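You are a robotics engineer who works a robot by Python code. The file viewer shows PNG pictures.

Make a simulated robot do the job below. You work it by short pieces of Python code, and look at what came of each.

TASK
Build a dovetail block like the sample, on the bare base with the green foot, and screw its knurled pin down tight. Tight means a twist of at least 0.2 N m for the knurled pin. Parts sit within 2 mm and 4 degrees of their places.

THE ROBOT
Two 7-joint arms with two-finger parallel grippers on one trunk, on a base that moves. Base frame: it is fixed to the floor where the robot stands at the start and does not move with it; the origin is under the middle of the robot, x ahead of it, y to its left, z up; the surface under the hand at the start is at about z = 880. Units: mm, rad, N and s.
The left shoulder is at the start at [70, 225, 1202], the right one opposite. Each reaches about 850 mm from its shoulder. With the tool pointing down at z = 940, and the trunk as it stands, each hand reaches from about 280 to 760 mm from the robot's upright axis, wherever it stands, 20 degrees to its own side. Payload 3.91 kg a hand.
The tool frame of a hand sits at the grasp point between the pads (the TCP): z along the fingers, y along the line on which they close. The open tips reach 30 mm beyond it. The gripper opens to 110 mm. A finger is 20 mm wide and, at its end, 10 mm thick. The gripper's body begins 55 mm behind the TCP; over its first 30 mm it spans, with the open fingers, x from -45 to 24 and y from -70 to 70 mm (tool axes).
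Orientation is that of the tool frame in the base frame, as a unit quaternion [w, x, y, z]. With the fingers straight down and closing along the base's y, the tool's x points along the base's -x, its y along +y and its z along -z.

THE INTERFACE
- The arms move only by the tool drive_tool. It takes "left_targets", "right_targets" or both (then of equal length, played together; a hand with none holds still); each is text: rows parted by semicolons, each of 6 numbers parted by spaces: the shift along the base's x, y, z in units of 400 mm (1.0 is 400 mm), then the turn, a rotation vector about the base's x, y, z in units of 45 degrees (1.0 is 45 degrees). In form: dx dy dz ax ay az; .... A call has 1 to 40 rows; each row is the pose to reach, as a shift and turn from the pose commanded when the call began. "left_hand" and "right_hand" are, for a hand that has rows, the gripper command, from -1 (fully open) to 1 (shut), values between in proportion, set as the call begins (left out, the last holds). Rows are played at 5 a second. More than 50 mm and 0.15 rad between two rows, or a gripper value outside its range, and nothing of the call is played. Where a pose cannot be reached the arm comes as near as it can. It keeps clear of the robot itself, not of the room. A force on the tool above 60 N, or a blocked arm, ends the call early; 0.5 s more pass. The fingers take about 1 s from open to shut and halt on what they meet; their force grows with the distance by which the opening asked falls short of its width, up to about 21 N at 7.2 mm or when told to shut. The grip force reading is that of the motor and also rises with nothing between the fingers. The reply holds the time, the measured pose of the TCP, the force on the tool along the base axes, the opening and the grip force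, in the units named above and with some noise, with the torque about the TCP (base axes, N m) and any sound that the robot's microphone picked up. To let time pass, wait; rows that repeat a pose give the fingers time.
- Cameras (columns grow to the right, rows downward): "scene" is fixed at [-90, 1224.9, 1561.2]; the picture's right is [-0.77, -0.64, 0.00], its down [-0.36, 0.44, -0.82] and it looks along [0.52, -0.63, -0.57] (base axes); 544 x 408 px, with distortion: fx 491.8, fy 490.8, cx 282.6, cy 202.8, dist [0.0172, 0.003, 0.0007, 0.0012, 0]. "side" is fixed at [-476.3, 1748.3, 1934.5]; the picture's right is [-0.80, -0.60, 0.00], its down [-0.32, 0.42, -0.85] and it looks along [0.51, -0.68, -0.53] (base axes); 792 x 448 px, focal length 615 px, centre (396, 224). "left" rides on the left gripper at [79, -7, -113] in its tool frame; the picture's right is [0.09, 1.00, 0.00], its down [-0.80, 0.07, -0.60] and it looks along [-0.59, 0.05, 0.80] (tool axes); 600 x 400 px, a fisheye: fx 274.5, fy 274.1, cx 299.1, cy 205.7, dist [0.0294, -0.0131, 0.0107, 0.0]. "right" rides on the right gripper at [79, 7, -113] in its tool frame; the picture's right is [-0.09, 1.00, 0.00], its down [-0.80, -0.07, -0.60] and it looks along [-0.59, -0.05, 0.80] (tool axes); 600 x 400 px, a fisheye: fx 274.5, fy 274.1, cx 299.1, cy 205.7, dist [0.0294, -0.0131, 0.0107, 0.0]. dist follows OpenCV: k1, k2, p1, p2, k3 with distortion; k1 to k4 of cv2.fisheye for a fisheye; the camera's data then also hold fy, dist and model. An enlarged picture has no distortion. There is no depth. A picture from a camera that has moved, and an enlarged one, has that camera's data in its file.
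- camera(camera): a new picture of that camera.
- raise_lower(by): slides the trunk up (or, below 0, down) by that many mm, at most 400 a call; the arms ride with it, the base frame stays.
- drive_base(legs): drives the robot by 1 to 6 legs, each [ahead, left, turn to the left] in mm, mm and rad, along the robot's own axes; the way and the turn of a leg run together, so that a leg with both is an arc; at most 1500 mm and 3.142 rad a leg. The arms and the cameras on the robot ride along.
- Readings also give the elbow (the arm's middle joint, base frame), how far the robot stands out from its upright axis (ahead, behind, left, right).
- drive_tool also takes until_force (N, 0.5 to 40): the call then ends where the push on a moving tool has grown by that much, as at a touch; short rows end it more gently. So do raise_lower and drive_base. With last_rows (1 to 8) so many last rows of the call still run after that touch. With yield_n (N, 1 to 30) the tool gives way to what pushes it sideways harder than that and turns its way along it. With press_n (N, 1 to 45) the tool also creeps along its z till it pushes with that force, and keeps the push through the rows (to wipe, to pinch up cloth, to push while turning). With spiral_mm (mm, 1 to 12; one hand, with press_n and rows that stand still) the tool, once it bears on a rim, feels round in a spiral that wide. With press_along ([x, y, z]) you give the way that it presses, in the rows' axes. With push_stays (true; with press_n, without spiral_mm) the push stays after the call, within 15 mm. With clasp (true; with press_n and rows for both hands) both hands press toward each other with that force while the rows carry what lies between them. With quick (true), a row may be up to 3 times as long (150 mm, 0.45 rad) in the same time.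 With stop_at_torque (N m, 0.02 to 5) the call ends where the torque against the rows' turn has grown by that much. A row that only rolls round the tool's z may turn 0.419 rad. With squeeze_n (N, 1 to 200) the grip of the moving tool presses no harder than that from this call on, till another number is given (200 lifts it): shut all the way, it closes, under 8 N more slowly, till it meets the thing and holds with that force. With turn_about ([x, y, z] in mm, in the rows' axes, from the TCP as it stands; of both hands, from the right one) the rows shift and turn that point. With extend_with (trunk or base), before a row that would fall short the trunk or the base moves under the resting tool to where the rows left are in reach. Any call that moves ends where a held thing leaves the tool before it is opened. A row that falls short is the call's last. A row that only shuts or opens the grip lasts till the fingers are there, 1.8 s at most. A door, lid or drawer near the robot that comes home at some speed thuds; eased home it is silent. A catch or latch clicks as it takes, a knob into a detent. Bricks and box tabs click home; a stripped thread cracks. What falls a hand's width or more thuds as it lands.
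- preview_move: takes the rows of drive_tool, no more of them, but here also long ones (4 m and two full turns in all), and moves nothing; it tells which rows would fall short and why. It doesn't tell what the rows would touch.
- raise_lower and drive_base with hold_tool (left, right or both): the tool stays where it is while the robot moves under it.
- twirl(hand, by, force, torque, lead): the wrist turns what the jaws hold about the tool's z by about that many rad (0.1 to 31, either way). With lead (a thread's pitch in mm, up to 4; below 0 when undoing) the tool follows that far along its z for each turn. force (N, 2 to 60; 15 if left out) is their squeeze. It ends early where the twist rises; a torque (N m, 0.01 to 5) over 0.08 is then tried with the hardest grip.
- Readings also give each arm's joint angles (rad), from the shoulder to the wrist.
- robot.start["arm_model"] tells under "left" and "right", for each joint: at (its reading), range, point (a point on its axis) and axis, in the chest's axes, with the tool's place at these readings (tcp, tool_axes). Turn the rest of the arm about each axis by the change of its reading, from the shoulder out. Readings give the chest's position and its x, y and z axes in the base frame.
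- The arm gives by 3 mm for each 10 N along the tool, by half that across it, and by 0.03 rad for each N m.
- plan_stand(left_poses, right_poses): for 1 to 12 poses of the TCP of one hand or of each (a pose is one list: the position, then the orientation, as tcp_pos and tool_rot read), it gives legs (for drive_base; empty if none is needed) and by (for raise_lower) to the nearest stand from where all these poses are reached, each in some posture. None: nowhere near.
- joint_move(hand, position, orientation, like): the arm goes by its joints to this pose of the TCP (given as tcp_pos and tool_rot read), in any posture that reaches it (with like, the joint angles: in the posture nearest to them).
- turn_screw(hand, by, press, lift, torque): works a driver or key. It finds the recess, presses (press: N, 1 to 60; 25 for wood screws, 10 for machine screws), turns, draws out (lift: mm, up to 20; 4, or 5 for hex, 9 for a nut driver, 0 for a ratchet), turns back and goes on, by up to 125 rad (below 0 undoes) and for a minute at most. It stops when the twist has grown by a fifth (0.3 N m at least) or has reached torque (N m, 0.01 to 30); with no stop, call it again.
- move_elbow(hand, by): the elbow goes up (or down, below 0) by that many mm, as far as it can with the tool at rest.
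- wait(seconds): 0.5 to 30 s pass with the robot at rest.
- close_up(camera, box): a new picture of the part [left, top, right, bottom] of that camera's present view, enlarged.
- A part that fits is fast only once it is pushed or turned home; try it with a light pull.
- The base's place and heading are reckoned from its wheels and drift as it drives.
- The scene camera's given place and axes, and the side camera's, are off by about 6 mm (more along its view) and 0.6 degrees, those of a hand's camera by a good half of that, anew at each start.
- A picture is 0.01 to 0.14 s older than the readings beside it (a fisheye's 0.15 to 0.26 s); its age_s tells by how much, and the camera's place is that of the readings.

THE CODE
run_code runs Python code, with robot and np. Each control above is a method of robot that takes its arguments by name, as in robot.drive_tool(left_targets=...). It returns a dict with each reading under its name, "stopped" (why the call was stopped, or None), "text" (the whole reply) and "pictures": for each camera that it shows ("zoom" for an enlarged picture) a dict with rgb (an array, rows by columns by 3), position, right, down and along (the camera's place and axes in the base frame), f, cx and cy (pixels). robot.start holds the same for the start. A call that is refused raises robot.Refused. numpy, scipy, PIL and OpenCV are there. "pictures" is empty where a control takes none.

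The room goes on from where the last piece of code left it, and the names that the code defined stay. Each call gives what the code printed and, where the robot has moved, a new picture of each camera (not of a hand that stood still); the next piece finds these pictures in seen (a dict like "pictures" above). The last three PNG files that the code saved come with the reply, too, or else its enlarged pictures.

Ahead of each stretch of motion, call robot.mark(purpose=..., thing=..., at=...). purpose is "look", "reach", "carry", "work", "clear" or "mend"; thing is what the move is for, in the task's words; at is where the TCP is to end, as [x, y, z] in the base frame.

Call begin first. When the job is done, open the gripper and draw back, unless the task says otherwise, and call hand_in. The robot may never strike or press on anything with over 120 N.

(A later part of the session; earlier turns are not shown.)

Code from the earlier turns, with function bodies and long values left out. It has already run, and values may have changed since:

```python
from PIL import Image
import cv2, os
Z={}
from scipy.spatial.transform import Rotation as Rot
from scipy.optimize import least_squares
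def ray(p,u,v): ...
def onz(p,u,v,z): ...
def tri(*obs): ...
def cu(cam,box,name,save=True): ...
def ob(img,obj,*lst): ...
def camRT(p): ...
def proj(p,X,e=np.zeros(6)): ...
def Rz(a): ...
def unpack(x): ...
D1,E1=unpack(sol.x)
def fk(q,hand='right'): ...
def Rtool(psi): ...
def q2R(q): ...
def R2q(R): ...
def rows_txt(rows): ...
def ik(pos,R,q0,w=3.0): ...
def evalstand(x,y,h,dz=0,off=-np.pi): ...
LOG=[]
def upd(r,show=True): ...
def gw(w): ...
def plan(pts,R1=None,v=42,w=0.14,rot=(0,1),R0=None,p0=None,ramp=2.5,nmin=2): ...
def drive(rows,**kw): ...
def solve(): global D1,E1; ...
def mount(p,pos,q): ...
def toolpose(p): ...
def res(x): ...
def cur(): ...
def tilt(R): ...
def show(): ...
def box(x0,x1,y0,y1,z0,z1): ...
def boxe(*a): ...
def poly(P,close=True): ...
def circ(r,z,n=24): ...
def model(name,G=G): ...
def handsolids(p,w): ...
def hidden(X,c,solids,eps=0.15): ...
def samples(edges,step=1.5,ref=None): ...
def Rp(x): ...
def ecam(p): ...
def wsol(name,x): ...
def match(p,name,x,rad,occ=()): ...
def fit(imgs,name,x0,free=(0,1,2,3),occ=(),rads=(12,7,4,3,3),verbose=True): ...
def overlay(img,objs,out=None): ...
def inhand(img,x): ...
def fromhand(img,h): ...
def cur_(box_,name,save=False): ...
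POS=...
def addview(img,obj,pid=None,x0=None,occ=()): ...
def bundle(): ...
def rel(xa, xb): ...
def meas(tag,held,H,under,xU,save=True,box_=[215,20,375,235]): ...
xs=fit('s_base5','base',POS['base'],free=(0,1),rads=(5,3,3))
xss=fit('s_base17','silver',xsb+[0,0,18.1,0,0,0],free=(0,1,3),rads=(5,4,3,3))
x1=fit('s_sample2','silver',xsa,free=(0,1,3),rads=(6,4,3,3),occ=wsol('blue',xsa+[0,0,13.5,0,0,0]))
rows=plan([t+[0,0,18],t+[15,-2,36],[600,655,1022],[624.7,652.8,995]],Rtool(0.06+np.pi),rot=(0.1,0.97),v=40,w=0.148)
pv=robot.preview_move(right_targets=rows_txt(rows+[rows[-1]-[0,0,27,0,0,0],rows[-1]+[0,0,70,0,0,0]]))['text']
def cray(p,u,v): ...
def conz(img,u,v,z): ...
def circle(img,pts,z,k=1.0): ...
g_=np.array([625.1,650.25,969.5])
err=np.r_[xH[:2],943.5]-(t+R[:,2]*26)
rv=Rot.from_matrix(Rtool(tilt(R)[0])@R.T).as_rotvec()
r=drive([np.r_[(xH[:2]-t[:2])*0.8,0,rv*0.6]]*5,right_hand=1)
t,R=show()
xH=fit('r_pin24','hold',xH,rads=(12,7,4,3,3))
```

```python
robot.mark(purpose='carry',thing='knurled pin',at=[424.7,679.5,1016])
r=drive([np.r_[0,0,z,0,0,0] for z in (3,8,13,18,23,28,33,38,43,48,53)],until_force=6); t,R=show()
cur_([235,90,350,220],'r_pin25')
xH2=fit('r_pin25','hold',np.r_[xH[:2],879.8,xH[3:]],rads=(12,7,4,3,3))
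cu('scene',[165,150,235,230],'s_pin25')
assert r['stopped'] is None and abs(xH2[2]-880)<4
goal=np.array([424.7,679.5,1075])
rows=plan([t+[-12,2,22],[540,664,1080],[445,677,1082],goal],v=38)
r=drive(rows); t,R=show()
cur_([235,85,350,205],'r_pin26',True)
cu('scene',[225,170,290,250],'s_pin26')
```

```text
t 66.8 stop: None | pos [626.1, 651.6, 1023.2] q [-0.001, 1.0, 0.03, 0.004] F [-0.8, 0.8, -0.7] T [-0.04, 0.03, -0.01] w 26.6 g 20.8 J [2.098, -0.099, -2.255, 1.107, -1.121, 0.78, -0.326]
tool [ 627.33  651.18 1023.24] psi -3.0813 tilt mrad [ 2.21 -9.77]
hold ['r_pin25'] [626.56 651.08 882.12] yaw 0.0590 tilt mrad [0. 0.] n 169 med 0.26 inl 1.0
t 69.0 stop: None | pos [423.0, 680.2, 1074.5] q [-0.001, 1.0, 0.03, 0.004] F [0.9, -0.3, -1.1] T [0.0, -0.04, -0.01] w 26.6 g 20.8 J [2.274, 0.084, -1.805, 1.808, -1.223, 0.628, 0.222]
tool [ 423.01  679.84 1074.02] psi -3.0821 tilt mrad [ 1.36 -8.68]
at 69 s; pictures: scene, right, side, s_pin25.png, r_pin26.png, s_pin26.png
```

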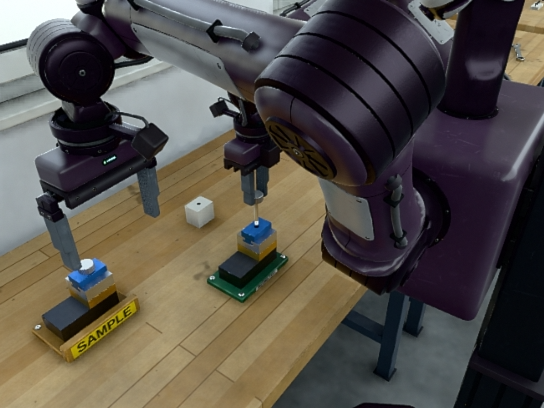

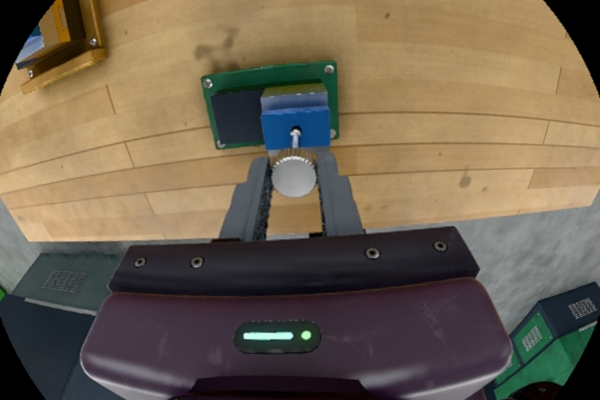

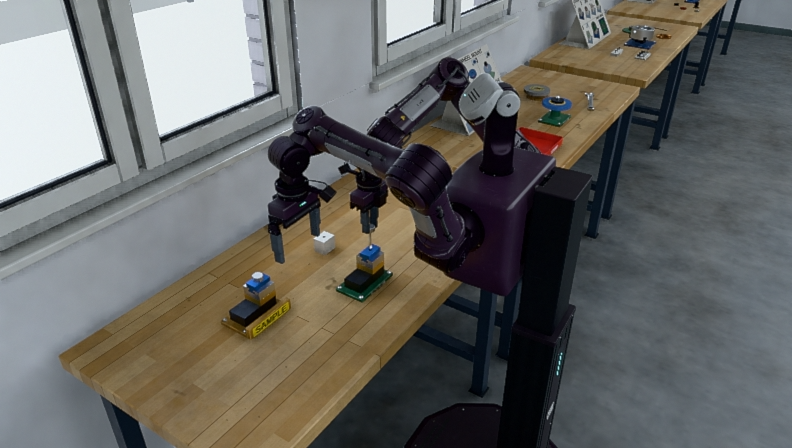

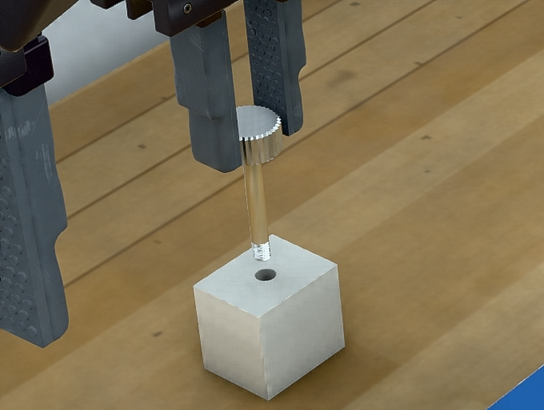

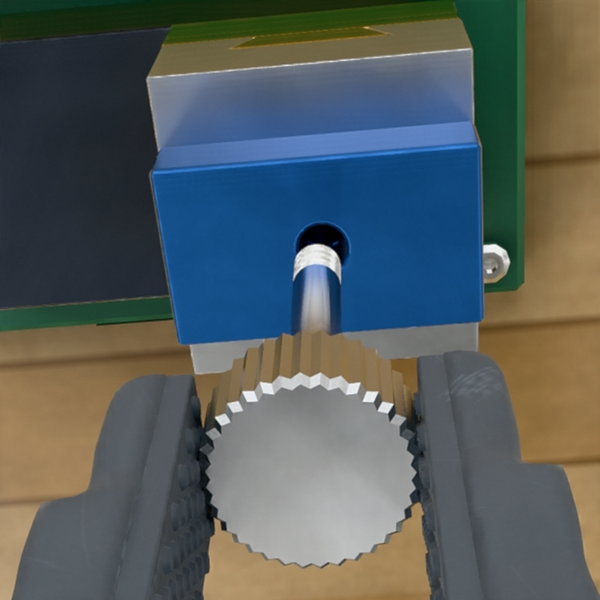

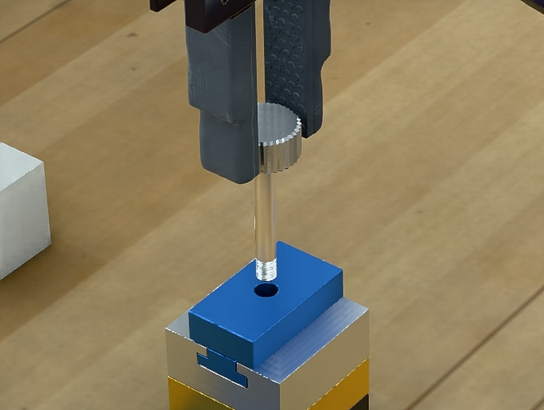

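```python
cur_([272,112,320,160],'r_tip',True)
cu('scene',[240,200,274,230],'s_tip')
pl=robot.camera(camera='left')['pictures']['left']
def fproj(p,X):
    R,t=camRT(p); c=(np.atleast_2d(X)-t)@R; K=np.array([[p['f'],0,p['cx']],[0,p['fy'],p['cy']],[0,0,1.]])
    return cv2.fisheye.distortPoints((c[:,:2]/c[:,2:])[None],K,np.array(p['dist'],float))[0]
u,v=fproj(pl,[424,680,995])[0]
cu('left',[u-28,v-25,u+28,v+25],'l_tip');
```

```text
at 69 s; pictures: r_tip.png, s_tip.png, l_tip.png
```

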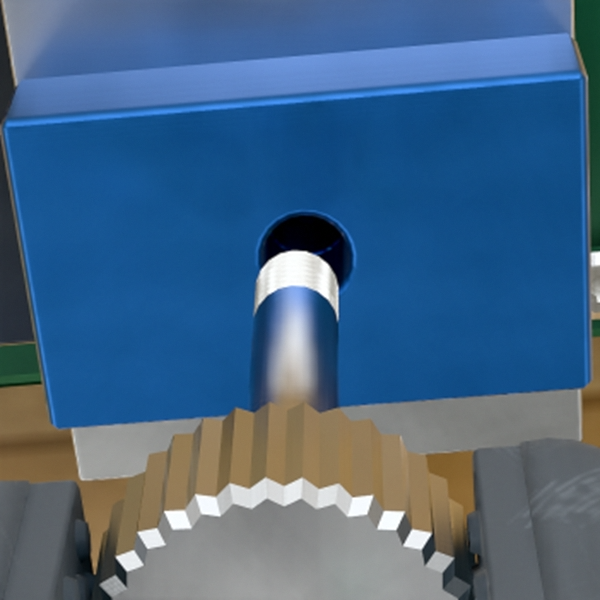

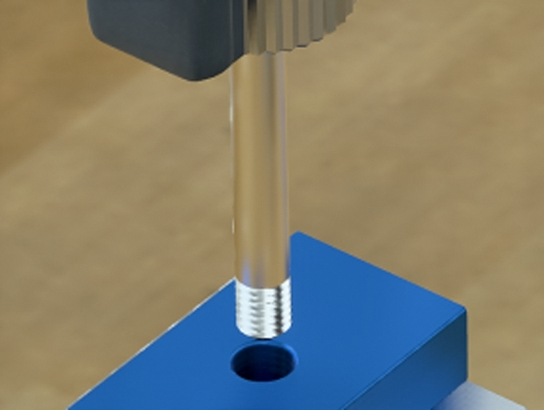

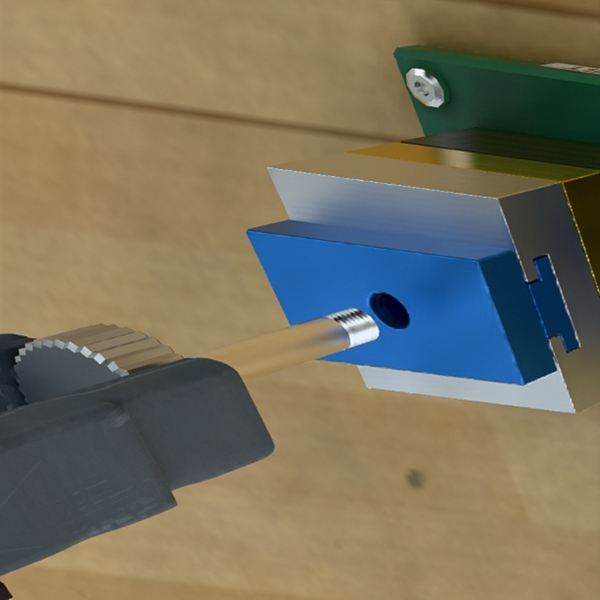

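```python
hole={'r_tip':(306.5,259),'s_tip':(264,361),'l_tip':(389,310)}
tip={'r_tip':(297,288),'s_tip':(264,321.5),'l_tip':(364.5,325.5)}
up={'r_tip':(294.5,400),'s_tip':(258.3,70),'l_tip':(225,368)}
A=np.zeros((3,3));b=np.zeros(3);N=[];rs=[]
for k in hole:
    Hk=conz(k,*hole[k],977); o,d=cray(Z[k],*tip[k]); o=o-Hk; M=(np.eye(3)-np.outer(d,d))*(3 if k=='r_tip' else 1); A+=M; b+=M@o; rs.append((o,d))
    n=np.cross(d,cray(Z[k],*up[k])[1]); N.append(n/np.linalg.norm(n)); print(k,Hk)
off=np.linalg.solve(A,b); print('tip - hole',off,[np.linalg.norm(np.cross(off-o,d)).round(2) for o,d in rs])
N=np.array(N); lean=np.linalg.lstsq(N[:,:2],-N[:,2],rcond=None)[0]; print('lean mrad',lean*1000,(N[:,:2]@lean+N[:,2])*1000)
Hh=conz('r_tip',*hole['r_tip'],977); t,R=cur(); print('tip in tool',R.T@(Hh+off-t))
print(circle('r_pin26',[(200,470),(419,470),(310,372),(311,568)],t[2]-19.5),t)
im=Z['s_tip']['rgb'][270:345,225:305]; Image.fromarray(cv2.resize(im,None,fx=8,fy=8,interpolation=cv2.INTER_CUBIC)).save('thr.png')
im=Z['l_tip']['rgb'][295:360,315:395]; Image.fromarray(cv2.resize(im,None,fx=8,fy=8,interpolation=cv2.INTER_CUBIC)).save('thr2.png')
print(np.diff(proj(Z['s_tip'],[[424,680,985],[424,680,986]]),axis=0),np.diff(proj(Z['l_tip'],[[424,680,985],[424,680,986]]),axis=0))
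```

```text
r_tip [423.1  678.99 977.  ]
s_tip [425.25 678.77 977.  ]
l_tip [424.55 679.31 977.  ]
tip - hole [0.36 0.67 8.43] [np.float64(0.15), np.float64(1.3), np.float64(1.36)]
lean mrad [-9.64 -2.52] [ 0.53  1.48 -1.16]
tip in tool [-0.34  0.29 88.59]
[423.29 679.93  13.5 ] [ 423.01  679.84 1074.02]
[[-0.22 -5.63]] [[-3.19  1.02]]
at 69 s; pictures: thr.png, thr2.png
```

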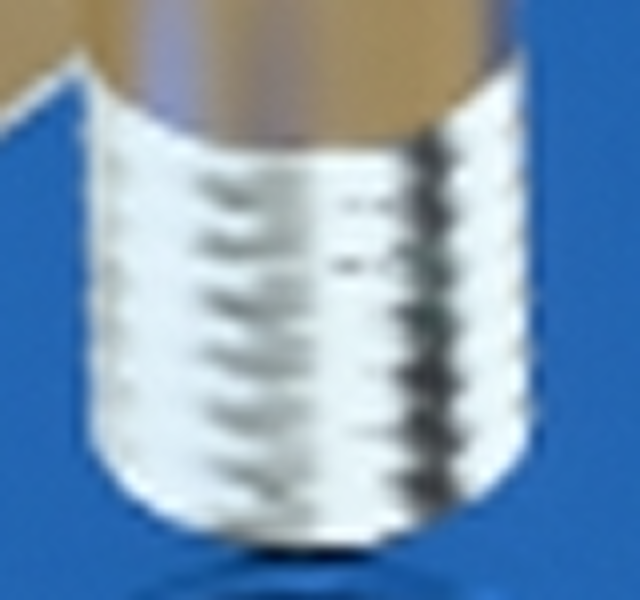

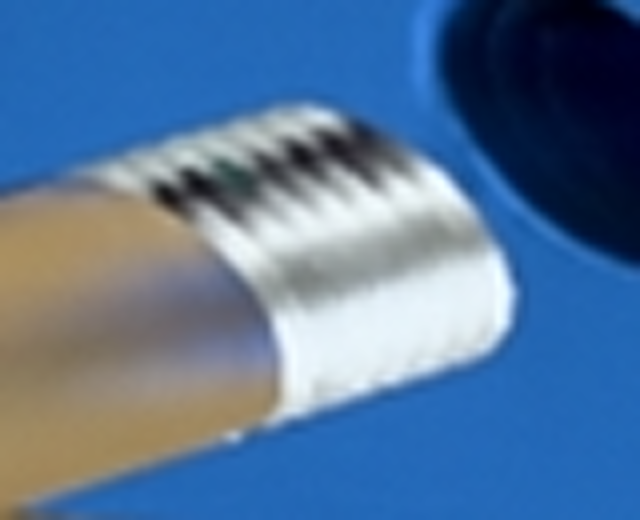

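```python
r=upd(robot.wait(seconds=0.5)); t,R=show()
cur_([272,112,320,160],'r_tip',True)
cu('scene',[240,200,274,230],'s_tip')
cu('left',[u-28,v-25,u+28,v+25],'l_tip');
```

```text
t 69.5 stop: None | pos [423.2, 680.1, 1074.6] q [-0.001, 1.0, 0.03, 0.003] F [-0.1, 0.1, -0.5] T [0.04, 0.0, 0.0] w 26.6 g 21.2 J [2.274, 0.084, -1.805, 1.808, -1.223, 0.628, 0.22]
tool [ 423.11  679.76 1074.19] psi -3.0817 tilt mrad [ 1.76 -7.82]
at 70 s; pictures: scene, side, r_tip.png, s_tip.png, l_tip.png
```

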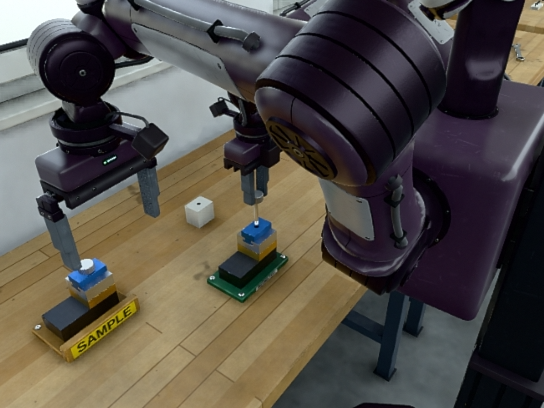

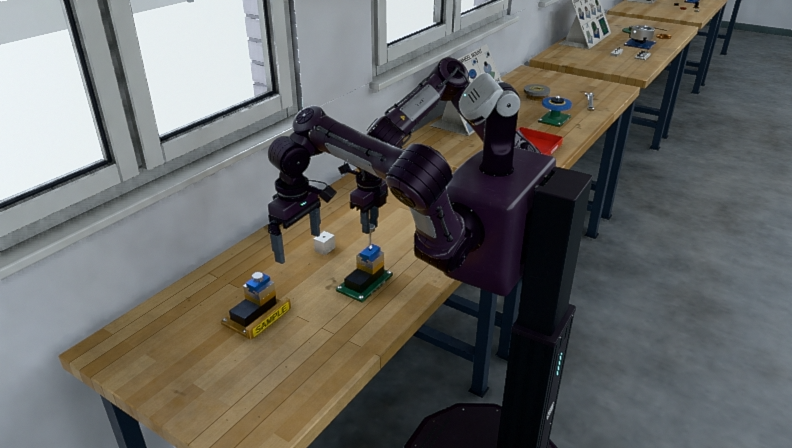

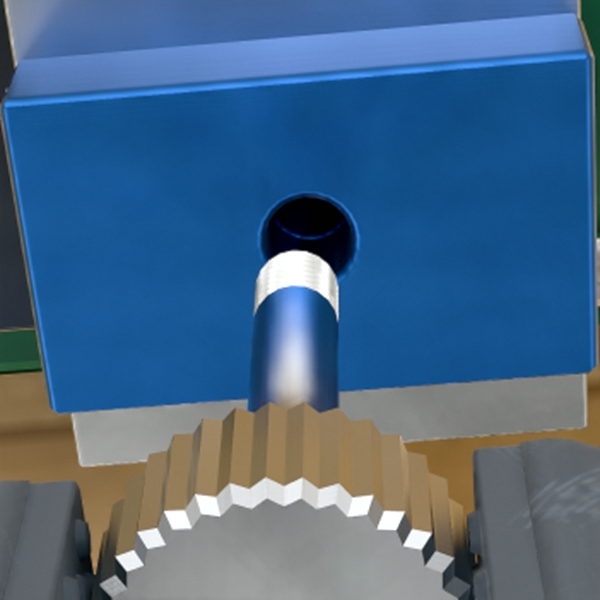

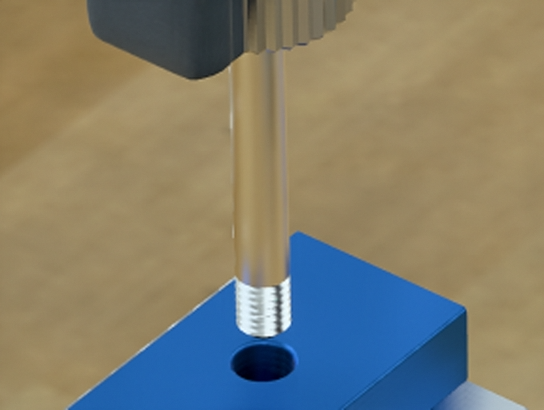

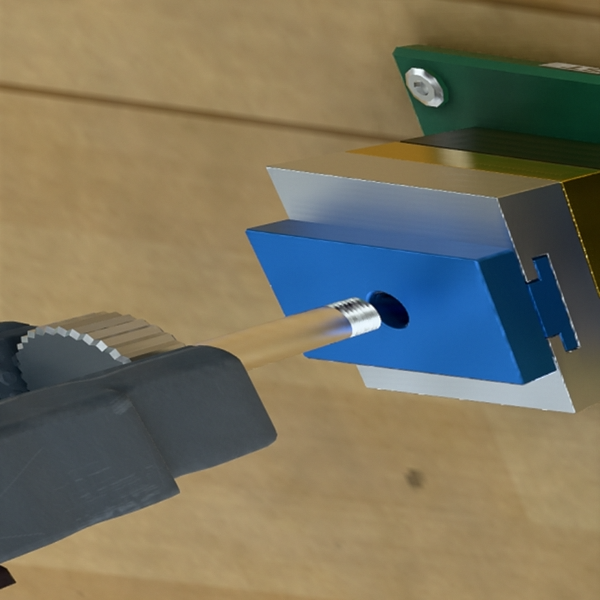

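```python
hole={'r_tip':(309,239),'s_tip':(264,361),'l_tip':(388.7,310)}
tip={'r_tip':(297,288),'s_tip':(264,319.5),'l_tip':(366.5,314)}
A=np.zeros((3,3));b=np.zeros(3);rs=[]
for k in hole:
    Hk=conz(k,*hole[k],977); o,d=cray(Z[k],*tip[k]); o=o-Hk; M=(np.eye(3)-np.outer(d,d))*(3 if k=='r_tip' else 1); A+=M; b+=M@o; rs.append((o,d)); print(k,Hk)
off=np.linalg.solve(A,b); res_=[np.linalg.norm(np.cross(off-o,d)).round(2) for o,d in rs]; print('tip - hole',off,res_)
assert max(res_)<0.5
rv=np.array([-0.002,0.008,0]); lat=np.r_[-off[:2],0]+np.cross(rv,[0,0,88.6]); print(lat)
zs=[1.5,3.2,5,6.6,8.2,10,12.5,16,20,24,27.5,30.5,33.5,36.5,40,44,48,51,53.5,55.3,56.8,58.2,59.5,60.8,62]
rows=[np.r_[lat*min(1,(i+1)/2)-[0,0,z],rv*min(1,(i+1)/2)] for i,z in enumerate(zs)]
t0=t.copy()
r=drive(rows,until_force=5); t,R=show(); print('tip depth under blue top',t0[2]-t[2]-off[2])
cur_([215,80,375,235],'r_pin27',True)
cu('scene',[225,190,290,260],'s_pin27');
```

```text
r_tip [425.03 678.65 977.  ]
s_tip [425.25 678.77 977.  ]
l_tip [424.26 679.25 977.  ]
tip - hole [-1.47  1.19  8.65] [np.float64(0.12), np.float64(0.18), np.float64(0.39)]
[ 2.18 -1.02  0.  ]
t 75.2 stop: stopped in row 25 (right hand): the force on the tool changed by as much as was asked; the commanded pose now lies on the row's line, as far along as the tool got | pos [423.6, 681.5, 1014.7] q [0.001, 1.0, 0.027, -0.003] F [-2.7, 2.2, -0.1] T [0.06, 0.05, -0.03] w 26.6 g 21.5 J [2.154, 0.065, -1.871, 1.826, -1.164, 0.503, 0.248]
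tool [ 425.77  679.65 1015.4 ] psi -3.0881 tilt mrad [-0.99  5.11]
tip depth under blue top 50.13524761210004
at 75 s; pictures: scene, right, side, r_pin27.png, s_pin27.png
```

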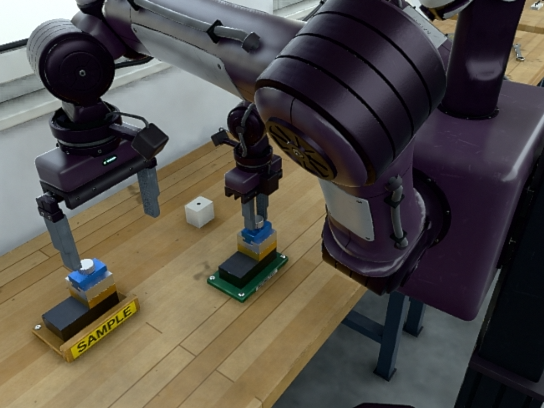

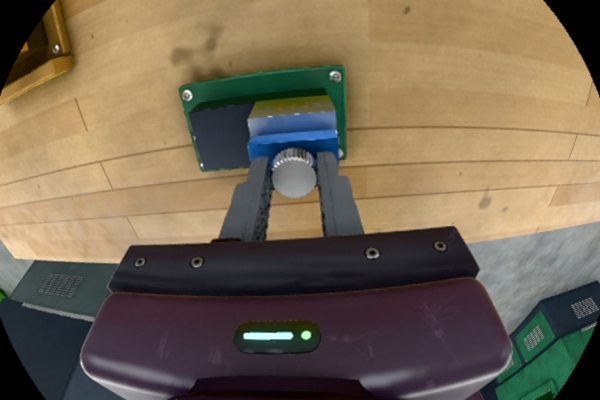

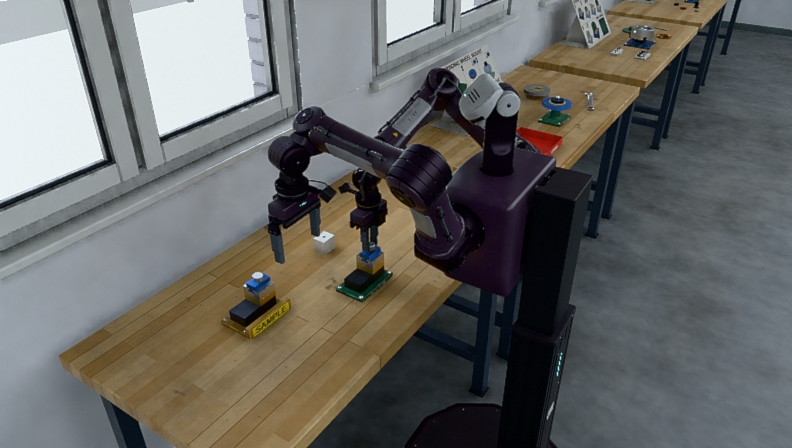

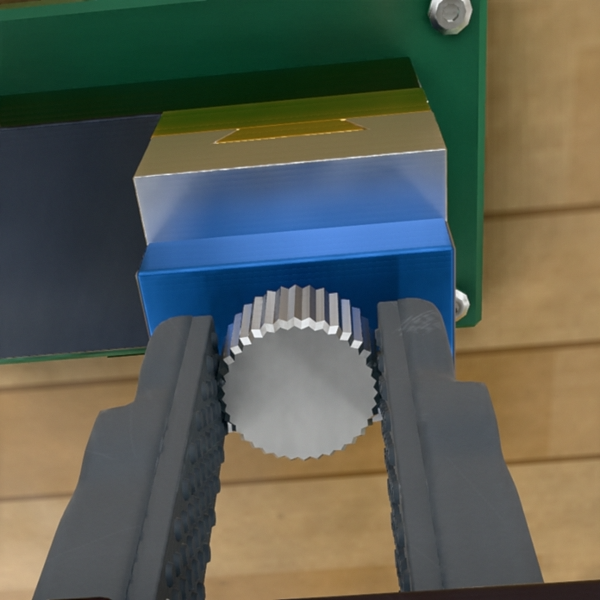

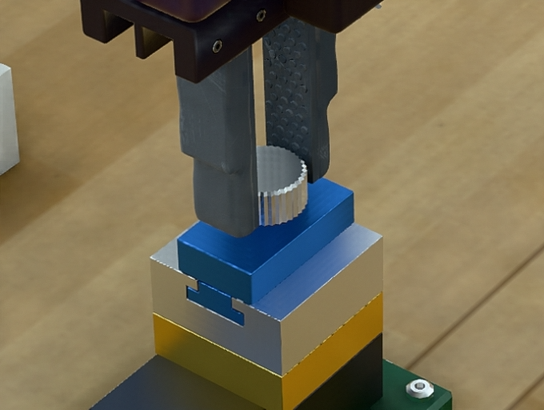

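```python
robot.mark(purpose='work',thing='knurled pin',at=[425,680,1010])
r=drive([np.r_[np.array([-0.6,0.4,-0.7])*k,0.001*k,-0.003*k,0] for k in (.6,1)]); t,R=show()
cu('scene',[236,205,280,245],'s_pin28',False)
r=upd(robot.twirl(hand='right',by=8,force=15,torque=0.3,lead=1.25)); print(r['text'][-900:]); t,R=show()
cur_([215,80,375,235],'r_pin29',True)
Image.fromarray(Z['s_pin28']['rgb']).save('s_pin28.png')
cu('scene',[236,205,280,245],'s_pin29');
```

```text
t 75.6 stop: None | pos [423.6, 681.5, 1014.7] q [0.001, 1.0, 0.027, -0.003] F [-2.6, 0.6, 2.4] T [0.05, 0.05, 0.01] w 26.6 g 20.8 J [2.154, 0.063, -1.871, 1.824, -1.164, 0.503, 0.248]
tool [ 425.78  679.67 1015.4 ] psi -3.0881 tilt mrad [-0.91  5.  ]
t 95.4 stop: None | pos [424.7, 680.8, 1013.1] q [0.001, -0.672, 0.741, 0.002] F [0.2, -0.6, 0.1] T [-0.03, 0.04, -0.02] w 42.0 g 0.0 J [1.902, 0.094, -1.637, 1.775, -1.464, 0.314, 1.881]
, 0.999, -0.001]
left_contact_force: [0.7, 0.4, -0.8]
left_mean force: [0.18, 0.26, 0.04]
left_torque: [-0.02, 0.0, -0.01]
left_width: 110.0
left_grasp_force: 0.0
left_joint angles: [0.215, 2.541, 0.091, 1.96, -1.449, 1.007, 1.963]
left_elbow: [54.9, 982.2, 1446.3]
right_tcp_pos: [424.7, 680.8, 1013.1]
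right_tool_rot: [0.001, -0.672, 0.741, 0.002]
right_contact_force: [0.2, -0.6, 0.1]
right_mean force: [-0.39, 1.16, -1.2]
right_torque: [-0.03, 0.04, -0.02]
right_width: 42.0
right_grasp_force: 0.0
right_joint angles: [1.902, 0.094, -1.637, 1.775, -1.464, 0.314, 1.881]
right_elbow: [429.5, 390.9, 1296.3]
trunk travel left (down, up): [-695.0, 245.0]
robot x, y, heading: [53.7, 587.6, 0.097]
stands out: [436.0, 265.0, 470.0, 289.0]
chest position: [57.8, 590.7, 1200.8]
chest axes: [[0.9953, 0.0966, -0.0031], [-0.0966, 0.9953, -0.0019], [0.0029, 0.0022, 1.0]]
fingers rolled: 7.994
strokes: 4
tool [ 424.23  680.69 1013.8 ] psi 1.4721 tilt mrad [1.38 0.17]
at 95 s; pictures: scene, right, side, r_pin29.png, s_pin28.png, s_pin29.png
```

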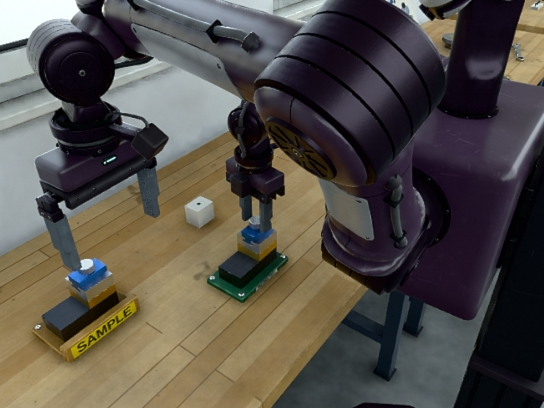

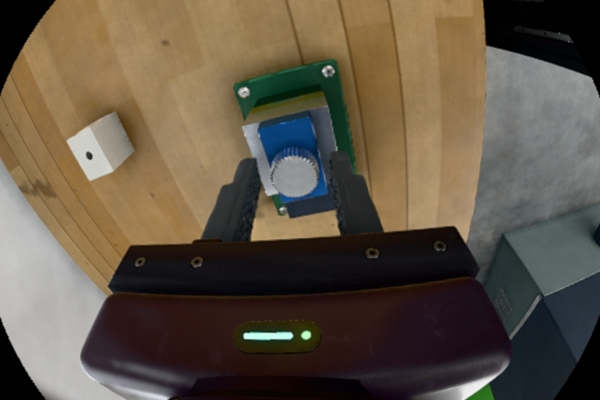

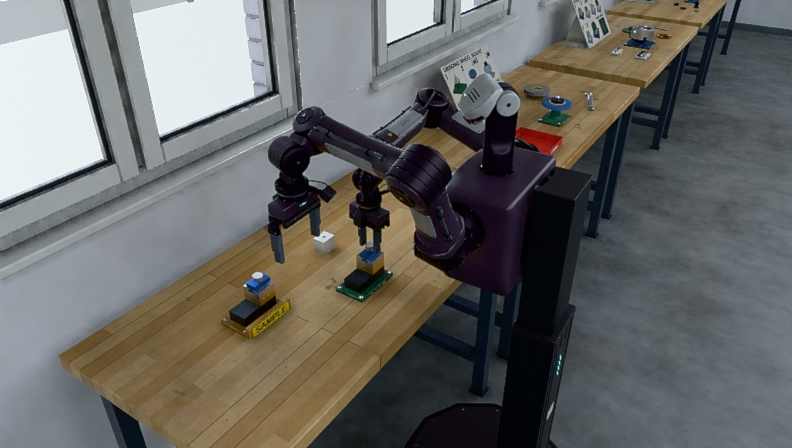

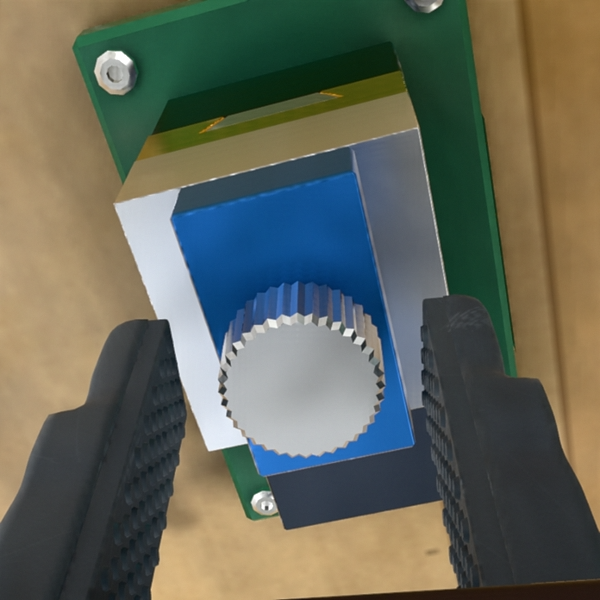

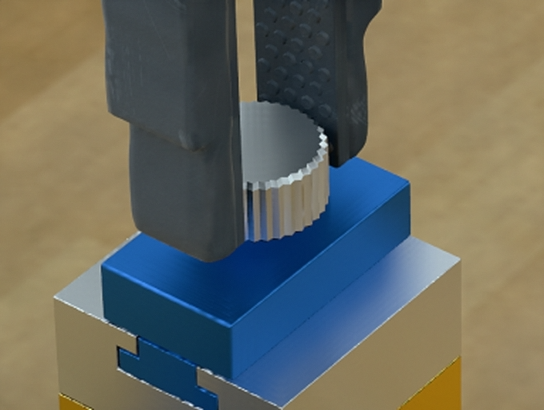

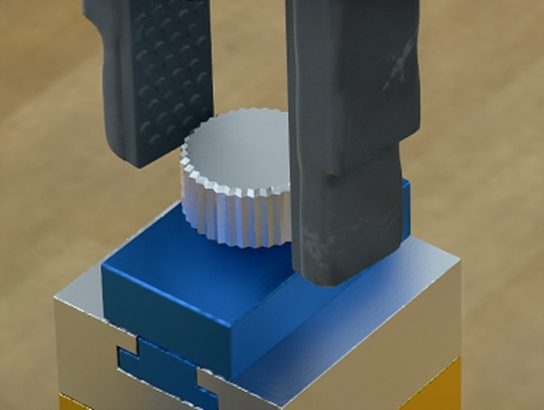

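```python
r=upd(robot.twirl(hand='right',by=26,force=15,torque=0.3,lead=1.25)); print(r['text'][-700:]); t,R=show()
cur_([215,80,375,235],'r_pin30',True)
cu('scene',[236,205,280,245],'s_pin30');
```

```text
t 147.8 stop: it turns too hard, or the strokes slip, at about 0.28 N m | pos [422.5, 680.3, 1009.9] q [-0.001, 0.99, -0.142, -0.006] F [0.6, 0.0, -0.1] T [0.0, 0.02, 0.01] w 41.5 g 0.1 J [1.941, 0.098, -1.688, 1.787, -1.403, 0.351, 0.511]
3]
right_tcp_pos: [422.5, 680.3, 1009.9]
right_tool_rot: [-0.001, 0.99, -0.142, -0.006]
right_contact_force: [0.6, 0.0, -0.1]
right_mean force: [0.88, 0.3, -0.53]
right_torque: [0.0, 0.02, 0.01]
right_width: 41.5
right_grasp_force: 0.1
right_joint angles: [1.941, 0.098, -1.688, 1.787, -1.403, 0.351, 0.511]
right_elbow: [427.3, 387.1, 1305.2]
trunk travel left (down, up): [-696.0, 244.0]
robot x, y, heading: [53.6, 587.7, 0.099]
stands out: [474.0, 265.0, 470.0, 290.0]
chest position: [57.9, 590.5, 1200.8]
chest axes: [[0.9953, 0.0967, -0.0032], [-0.0967, 0.9953, -0.0017], [0.003, 0.002, 1.0]]
fingers rolled: 17.209
strokes: 8
stopped: it turns too hard, or the strokes slip, at about 0.28 N m
tool [ 422.85  679.56 1010.5 ] psi 2.8539 tilt mrad [ 5.63 11.17]
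at 148 s; pictures: scene, right, side, r_pin30.png, s_pin30.png
```

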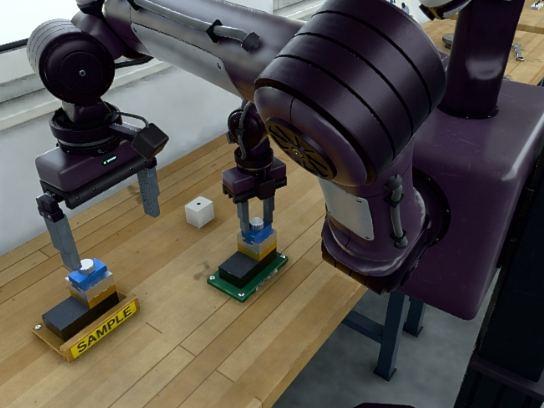

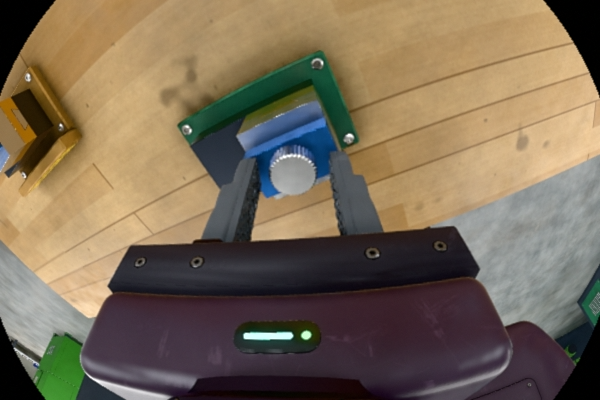

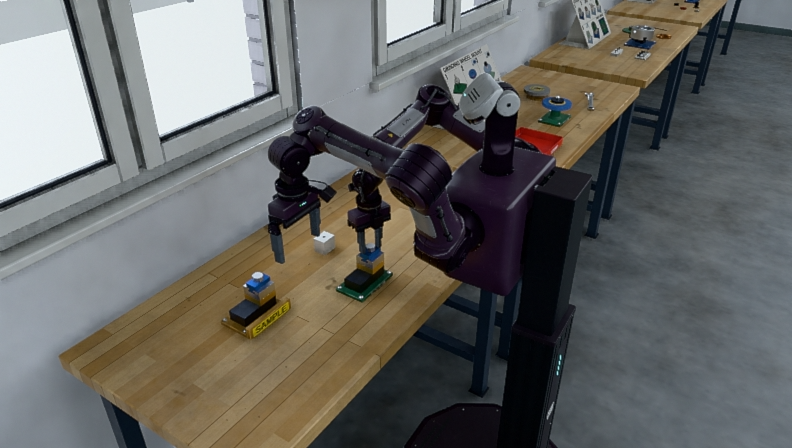

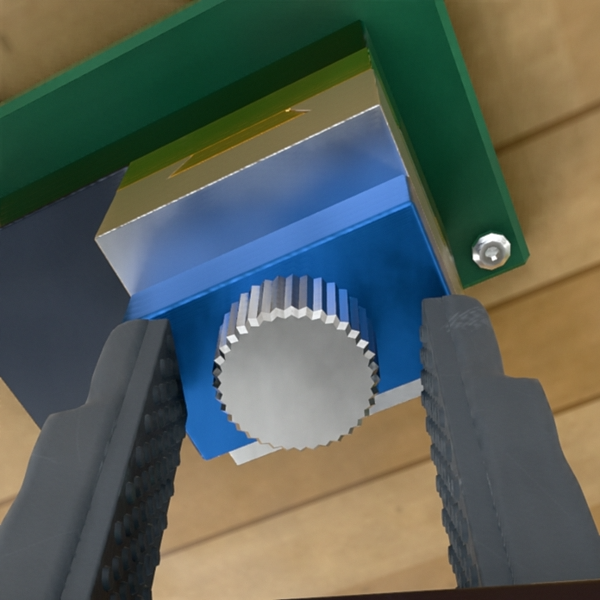

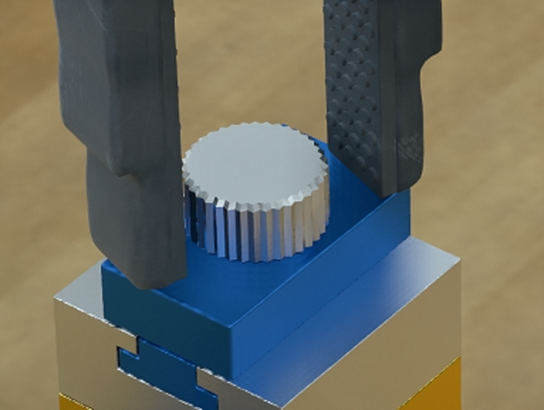

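```python
print(LOG[-1]['text'][:200]); print([k for k in LOG[-1] if k not in robot.start])
print([l for r_ in LOG for l in r_['text'].split('\n') if any(w in l for w in('sound','heard','crack','thud','click'))])
cu('scene',[66,252,110,292],'s_samp30')
xb1=fit('s_pin30','blue',np.r_[xss[:3]+[0,0,14.2],xss[3],0,0],free=(0,1,3),rads=(6,4,3,3),occ=[np.array([e[0] for z in(977,991) for e in circ(15,z)])+[424.6,679.4,0]]); print('blue on base',rel(xb1,xs))
xb2=fit('s_samp30','blue',x1+[0,0,14.2,0,0,0],free=(0,1,3),rads=(6,4,3,3),occ=[np.array([e[0] for z in(977,991) for e in circ(15,z)])+[x1[0],x1[1],0]])
out=[]
for img,xb_ in(('s_pin30',xb1),('s_samp30',xb2)):
    im=cv2.resize(Z[img]['rgb'],None,fx=2,fy=2,interpolation=cv2.INTER_CUBIC)
    for rr,z in((13.6,23.3),(12.6,23.3+14)):
        X=np.array([e[0] for e in circ(rr,z,60)])+xb_[:3]
        for u_,v_ in proj(Z[img],X,E1['scene']): cv2.circle(im,(int(u_*2+.5),int(v_*2+.5)),2,(255,0,0),-1)
    c=(proj(Z[img],xb_[:3]+[0,0,30],E1['scene'])[0]*2).astype(int); out.append(im[c[1]-190:c[1]+190,c[0]-220:c[0]+220])
Image.fromarray(np.hstack(out)).save('cmp.png')
```

```text
time_s: 147.8
left_tcp_pos: [358.0, 1000.7, 1214.4]
left_tool_rot: [-0.001, -0.047, 0.999, -0.001]
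left_contact_force: [-0.4, 0.4, 0.3]
left_mean force: [0.21, -0.09, 0.08]
left_torque: [0.02, 0.01, 0
['left_mean force', 'right_mean force', 'fingers rolled', 'strokes']
[]
blue ['s_pin30'] [424.18 679.73 954.01] yaw 0.0672 tilt mrad [0. 0.] n 130 med 0.63 inl 0.64
blue on base [-0.25  0.11 73.8   5.71]
blue ['s_samp30'] [565.95 956.85 954.01] yaw 0.0654 tilt mrad [0. 0.] n 150 med 0.56 inl 0.69
at 148 s; pictures: s_samp30.png, cmp.png
```

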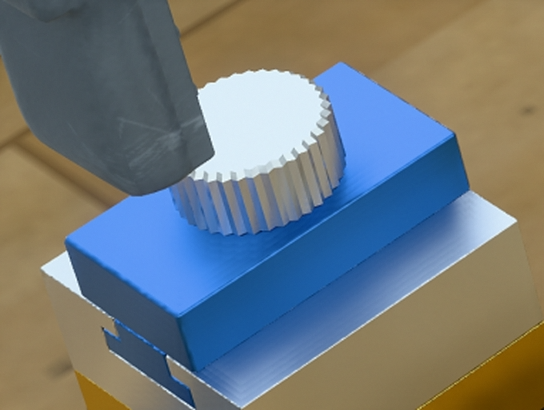

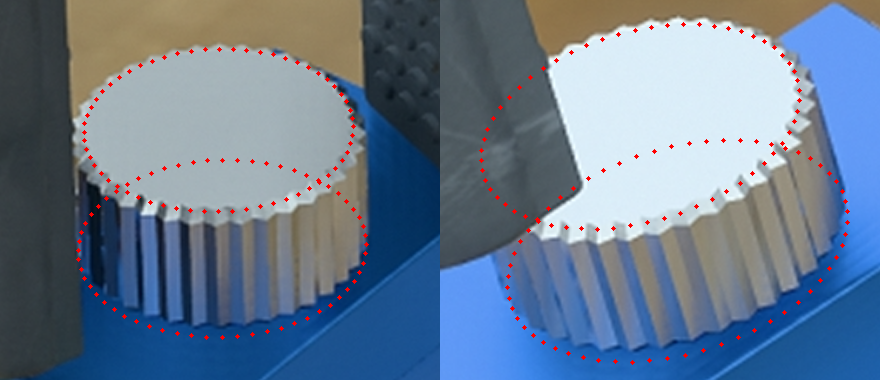

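```python
t,R=cur()
robot.mark(purpose='clear',thing='knurled pin',at=[float(t[0]),float(t[1]-15),float(t[2]+110)])
r=drive(plan([t+[0,0,45],t+[0,-15,110]],v=35),right_hand=-1); show()
cu('scene',[200,205,305,305],'s_end'); cu('side',[215,215,405,345],'d_end'); cu('left',[55,60,180,150],'l_end')
cu('scene',[232,215,282,262],'s_endz',False); cu('scene',[175,185,225,232],'s_holdend',False)
pin=[np.array([e[0] for z in(977,991) for e in circ(15,z)])+[424.6,679.4,0]]
parts={'brass':41.5,'silver':59.6,'blue':73.8}
for n,z in parts.items():
    occ=pin+sum([wsol(m,xs+[0,0,zz,0,0,0]) for m,zz in parts.items() if zz>z],[])
    print(n,'on base (mm, mm, z, mrad)',rel(fit('s_endz',n,xs+[0,0,z,0,0,0],free=(0,1,3),occ=occ,rads=(6,4,3,3),verbose=False),xs))
fit('s_holdend','hold',POS['hold'],free=(0,1,3)); fit('s_pin','hold',POS['hold'],free=(0,1,3));
```

```text
t 149.4 stop: None | pos [422.2, 668.1, 1120.1] q [-0.004, 0.99, -0.143, -0.004] F [0.1, -0.2, 0.2] T [0.0, 0.0, -0.02] w 109.8 g 0.1 J [2.412, 0.134, -1.826, 1.806, -1.21, 0.778, 0.525]
tool [ 422.03  666.04 1121.63] psi 2.8547 tilt mrad [6.8  5.76]
brass on base (mm, mm, z, mrad) [ 0.34 -0.32 41.5  -1.02]
silver on base (mm, mm, z, mrad) [ 0.08  0.01 59.6  -0.02]
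blue on base (mm, mm, z, mrad) [-0.31  0.08 73.8   1.67]
hold ['s_holdend'] [625.49 651.7  880.21] yaw 0.0602 tilt mrad [0. 0.] n 217 med 0.25 inl 0.98
hold ['s_pin'] [625.6  651.63 880.21] yaw 0.0603 tilt mrad [0. 0.] n 220 med 0.19 inl 0.89
at 149 s; pictures: scene, right, side, s_end.png, d_end.png, l_end.png
```

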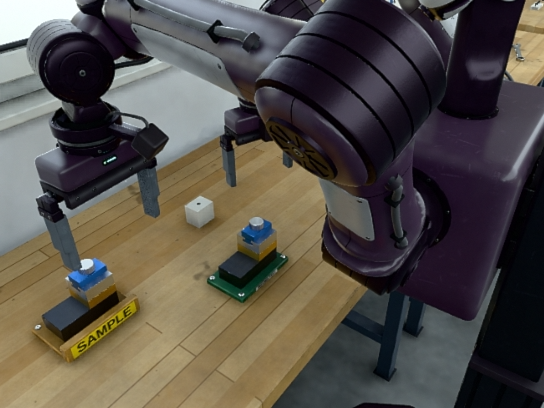

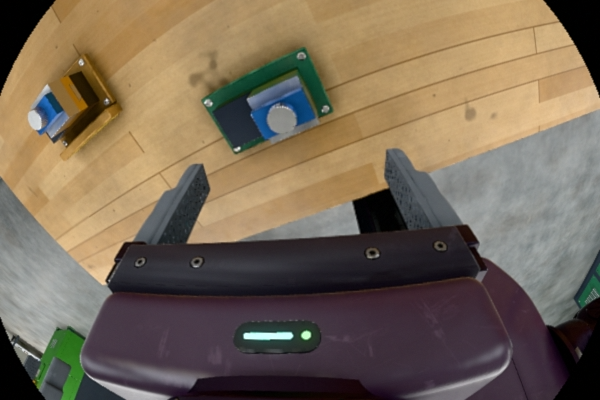

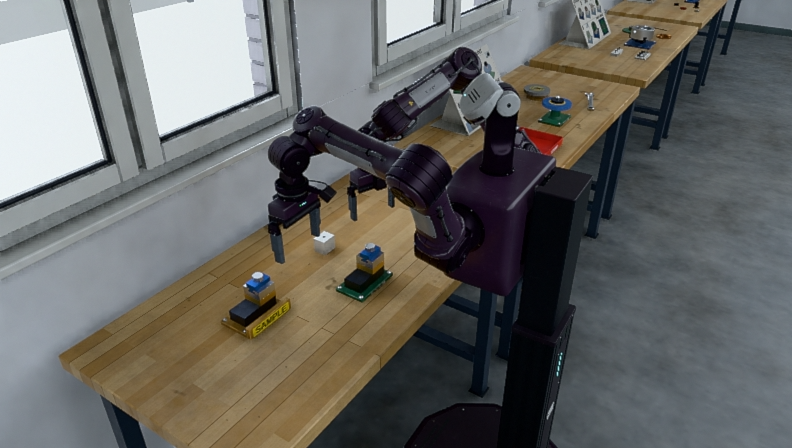

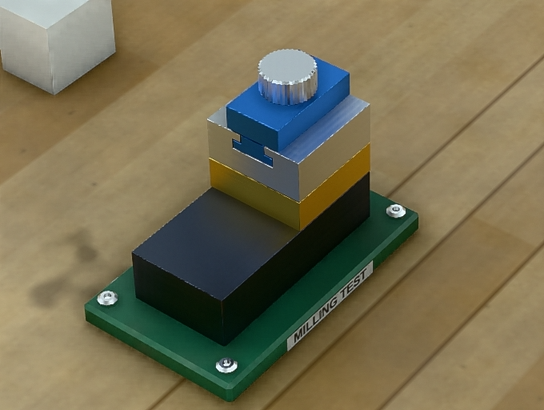

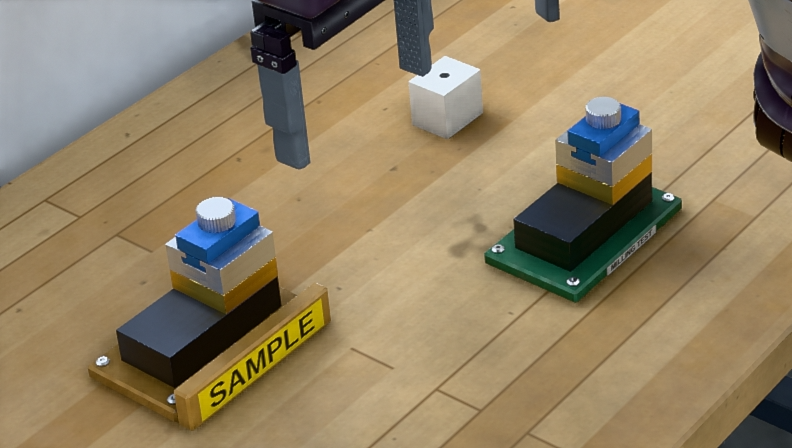

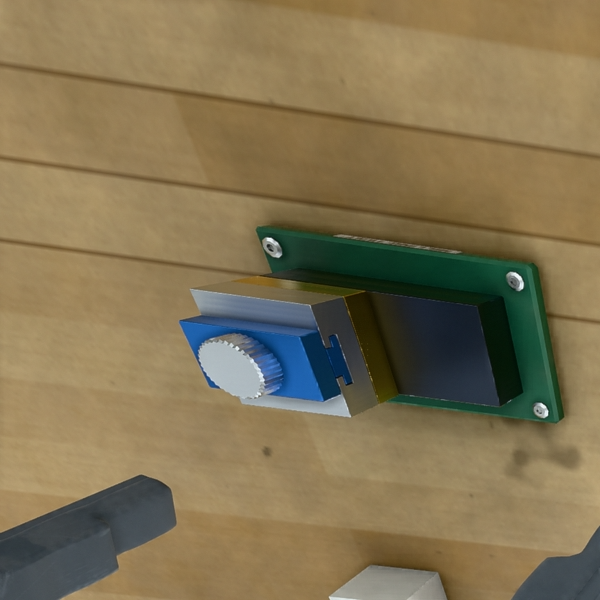

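Request:
hand_in()

```text
Handed in.
```

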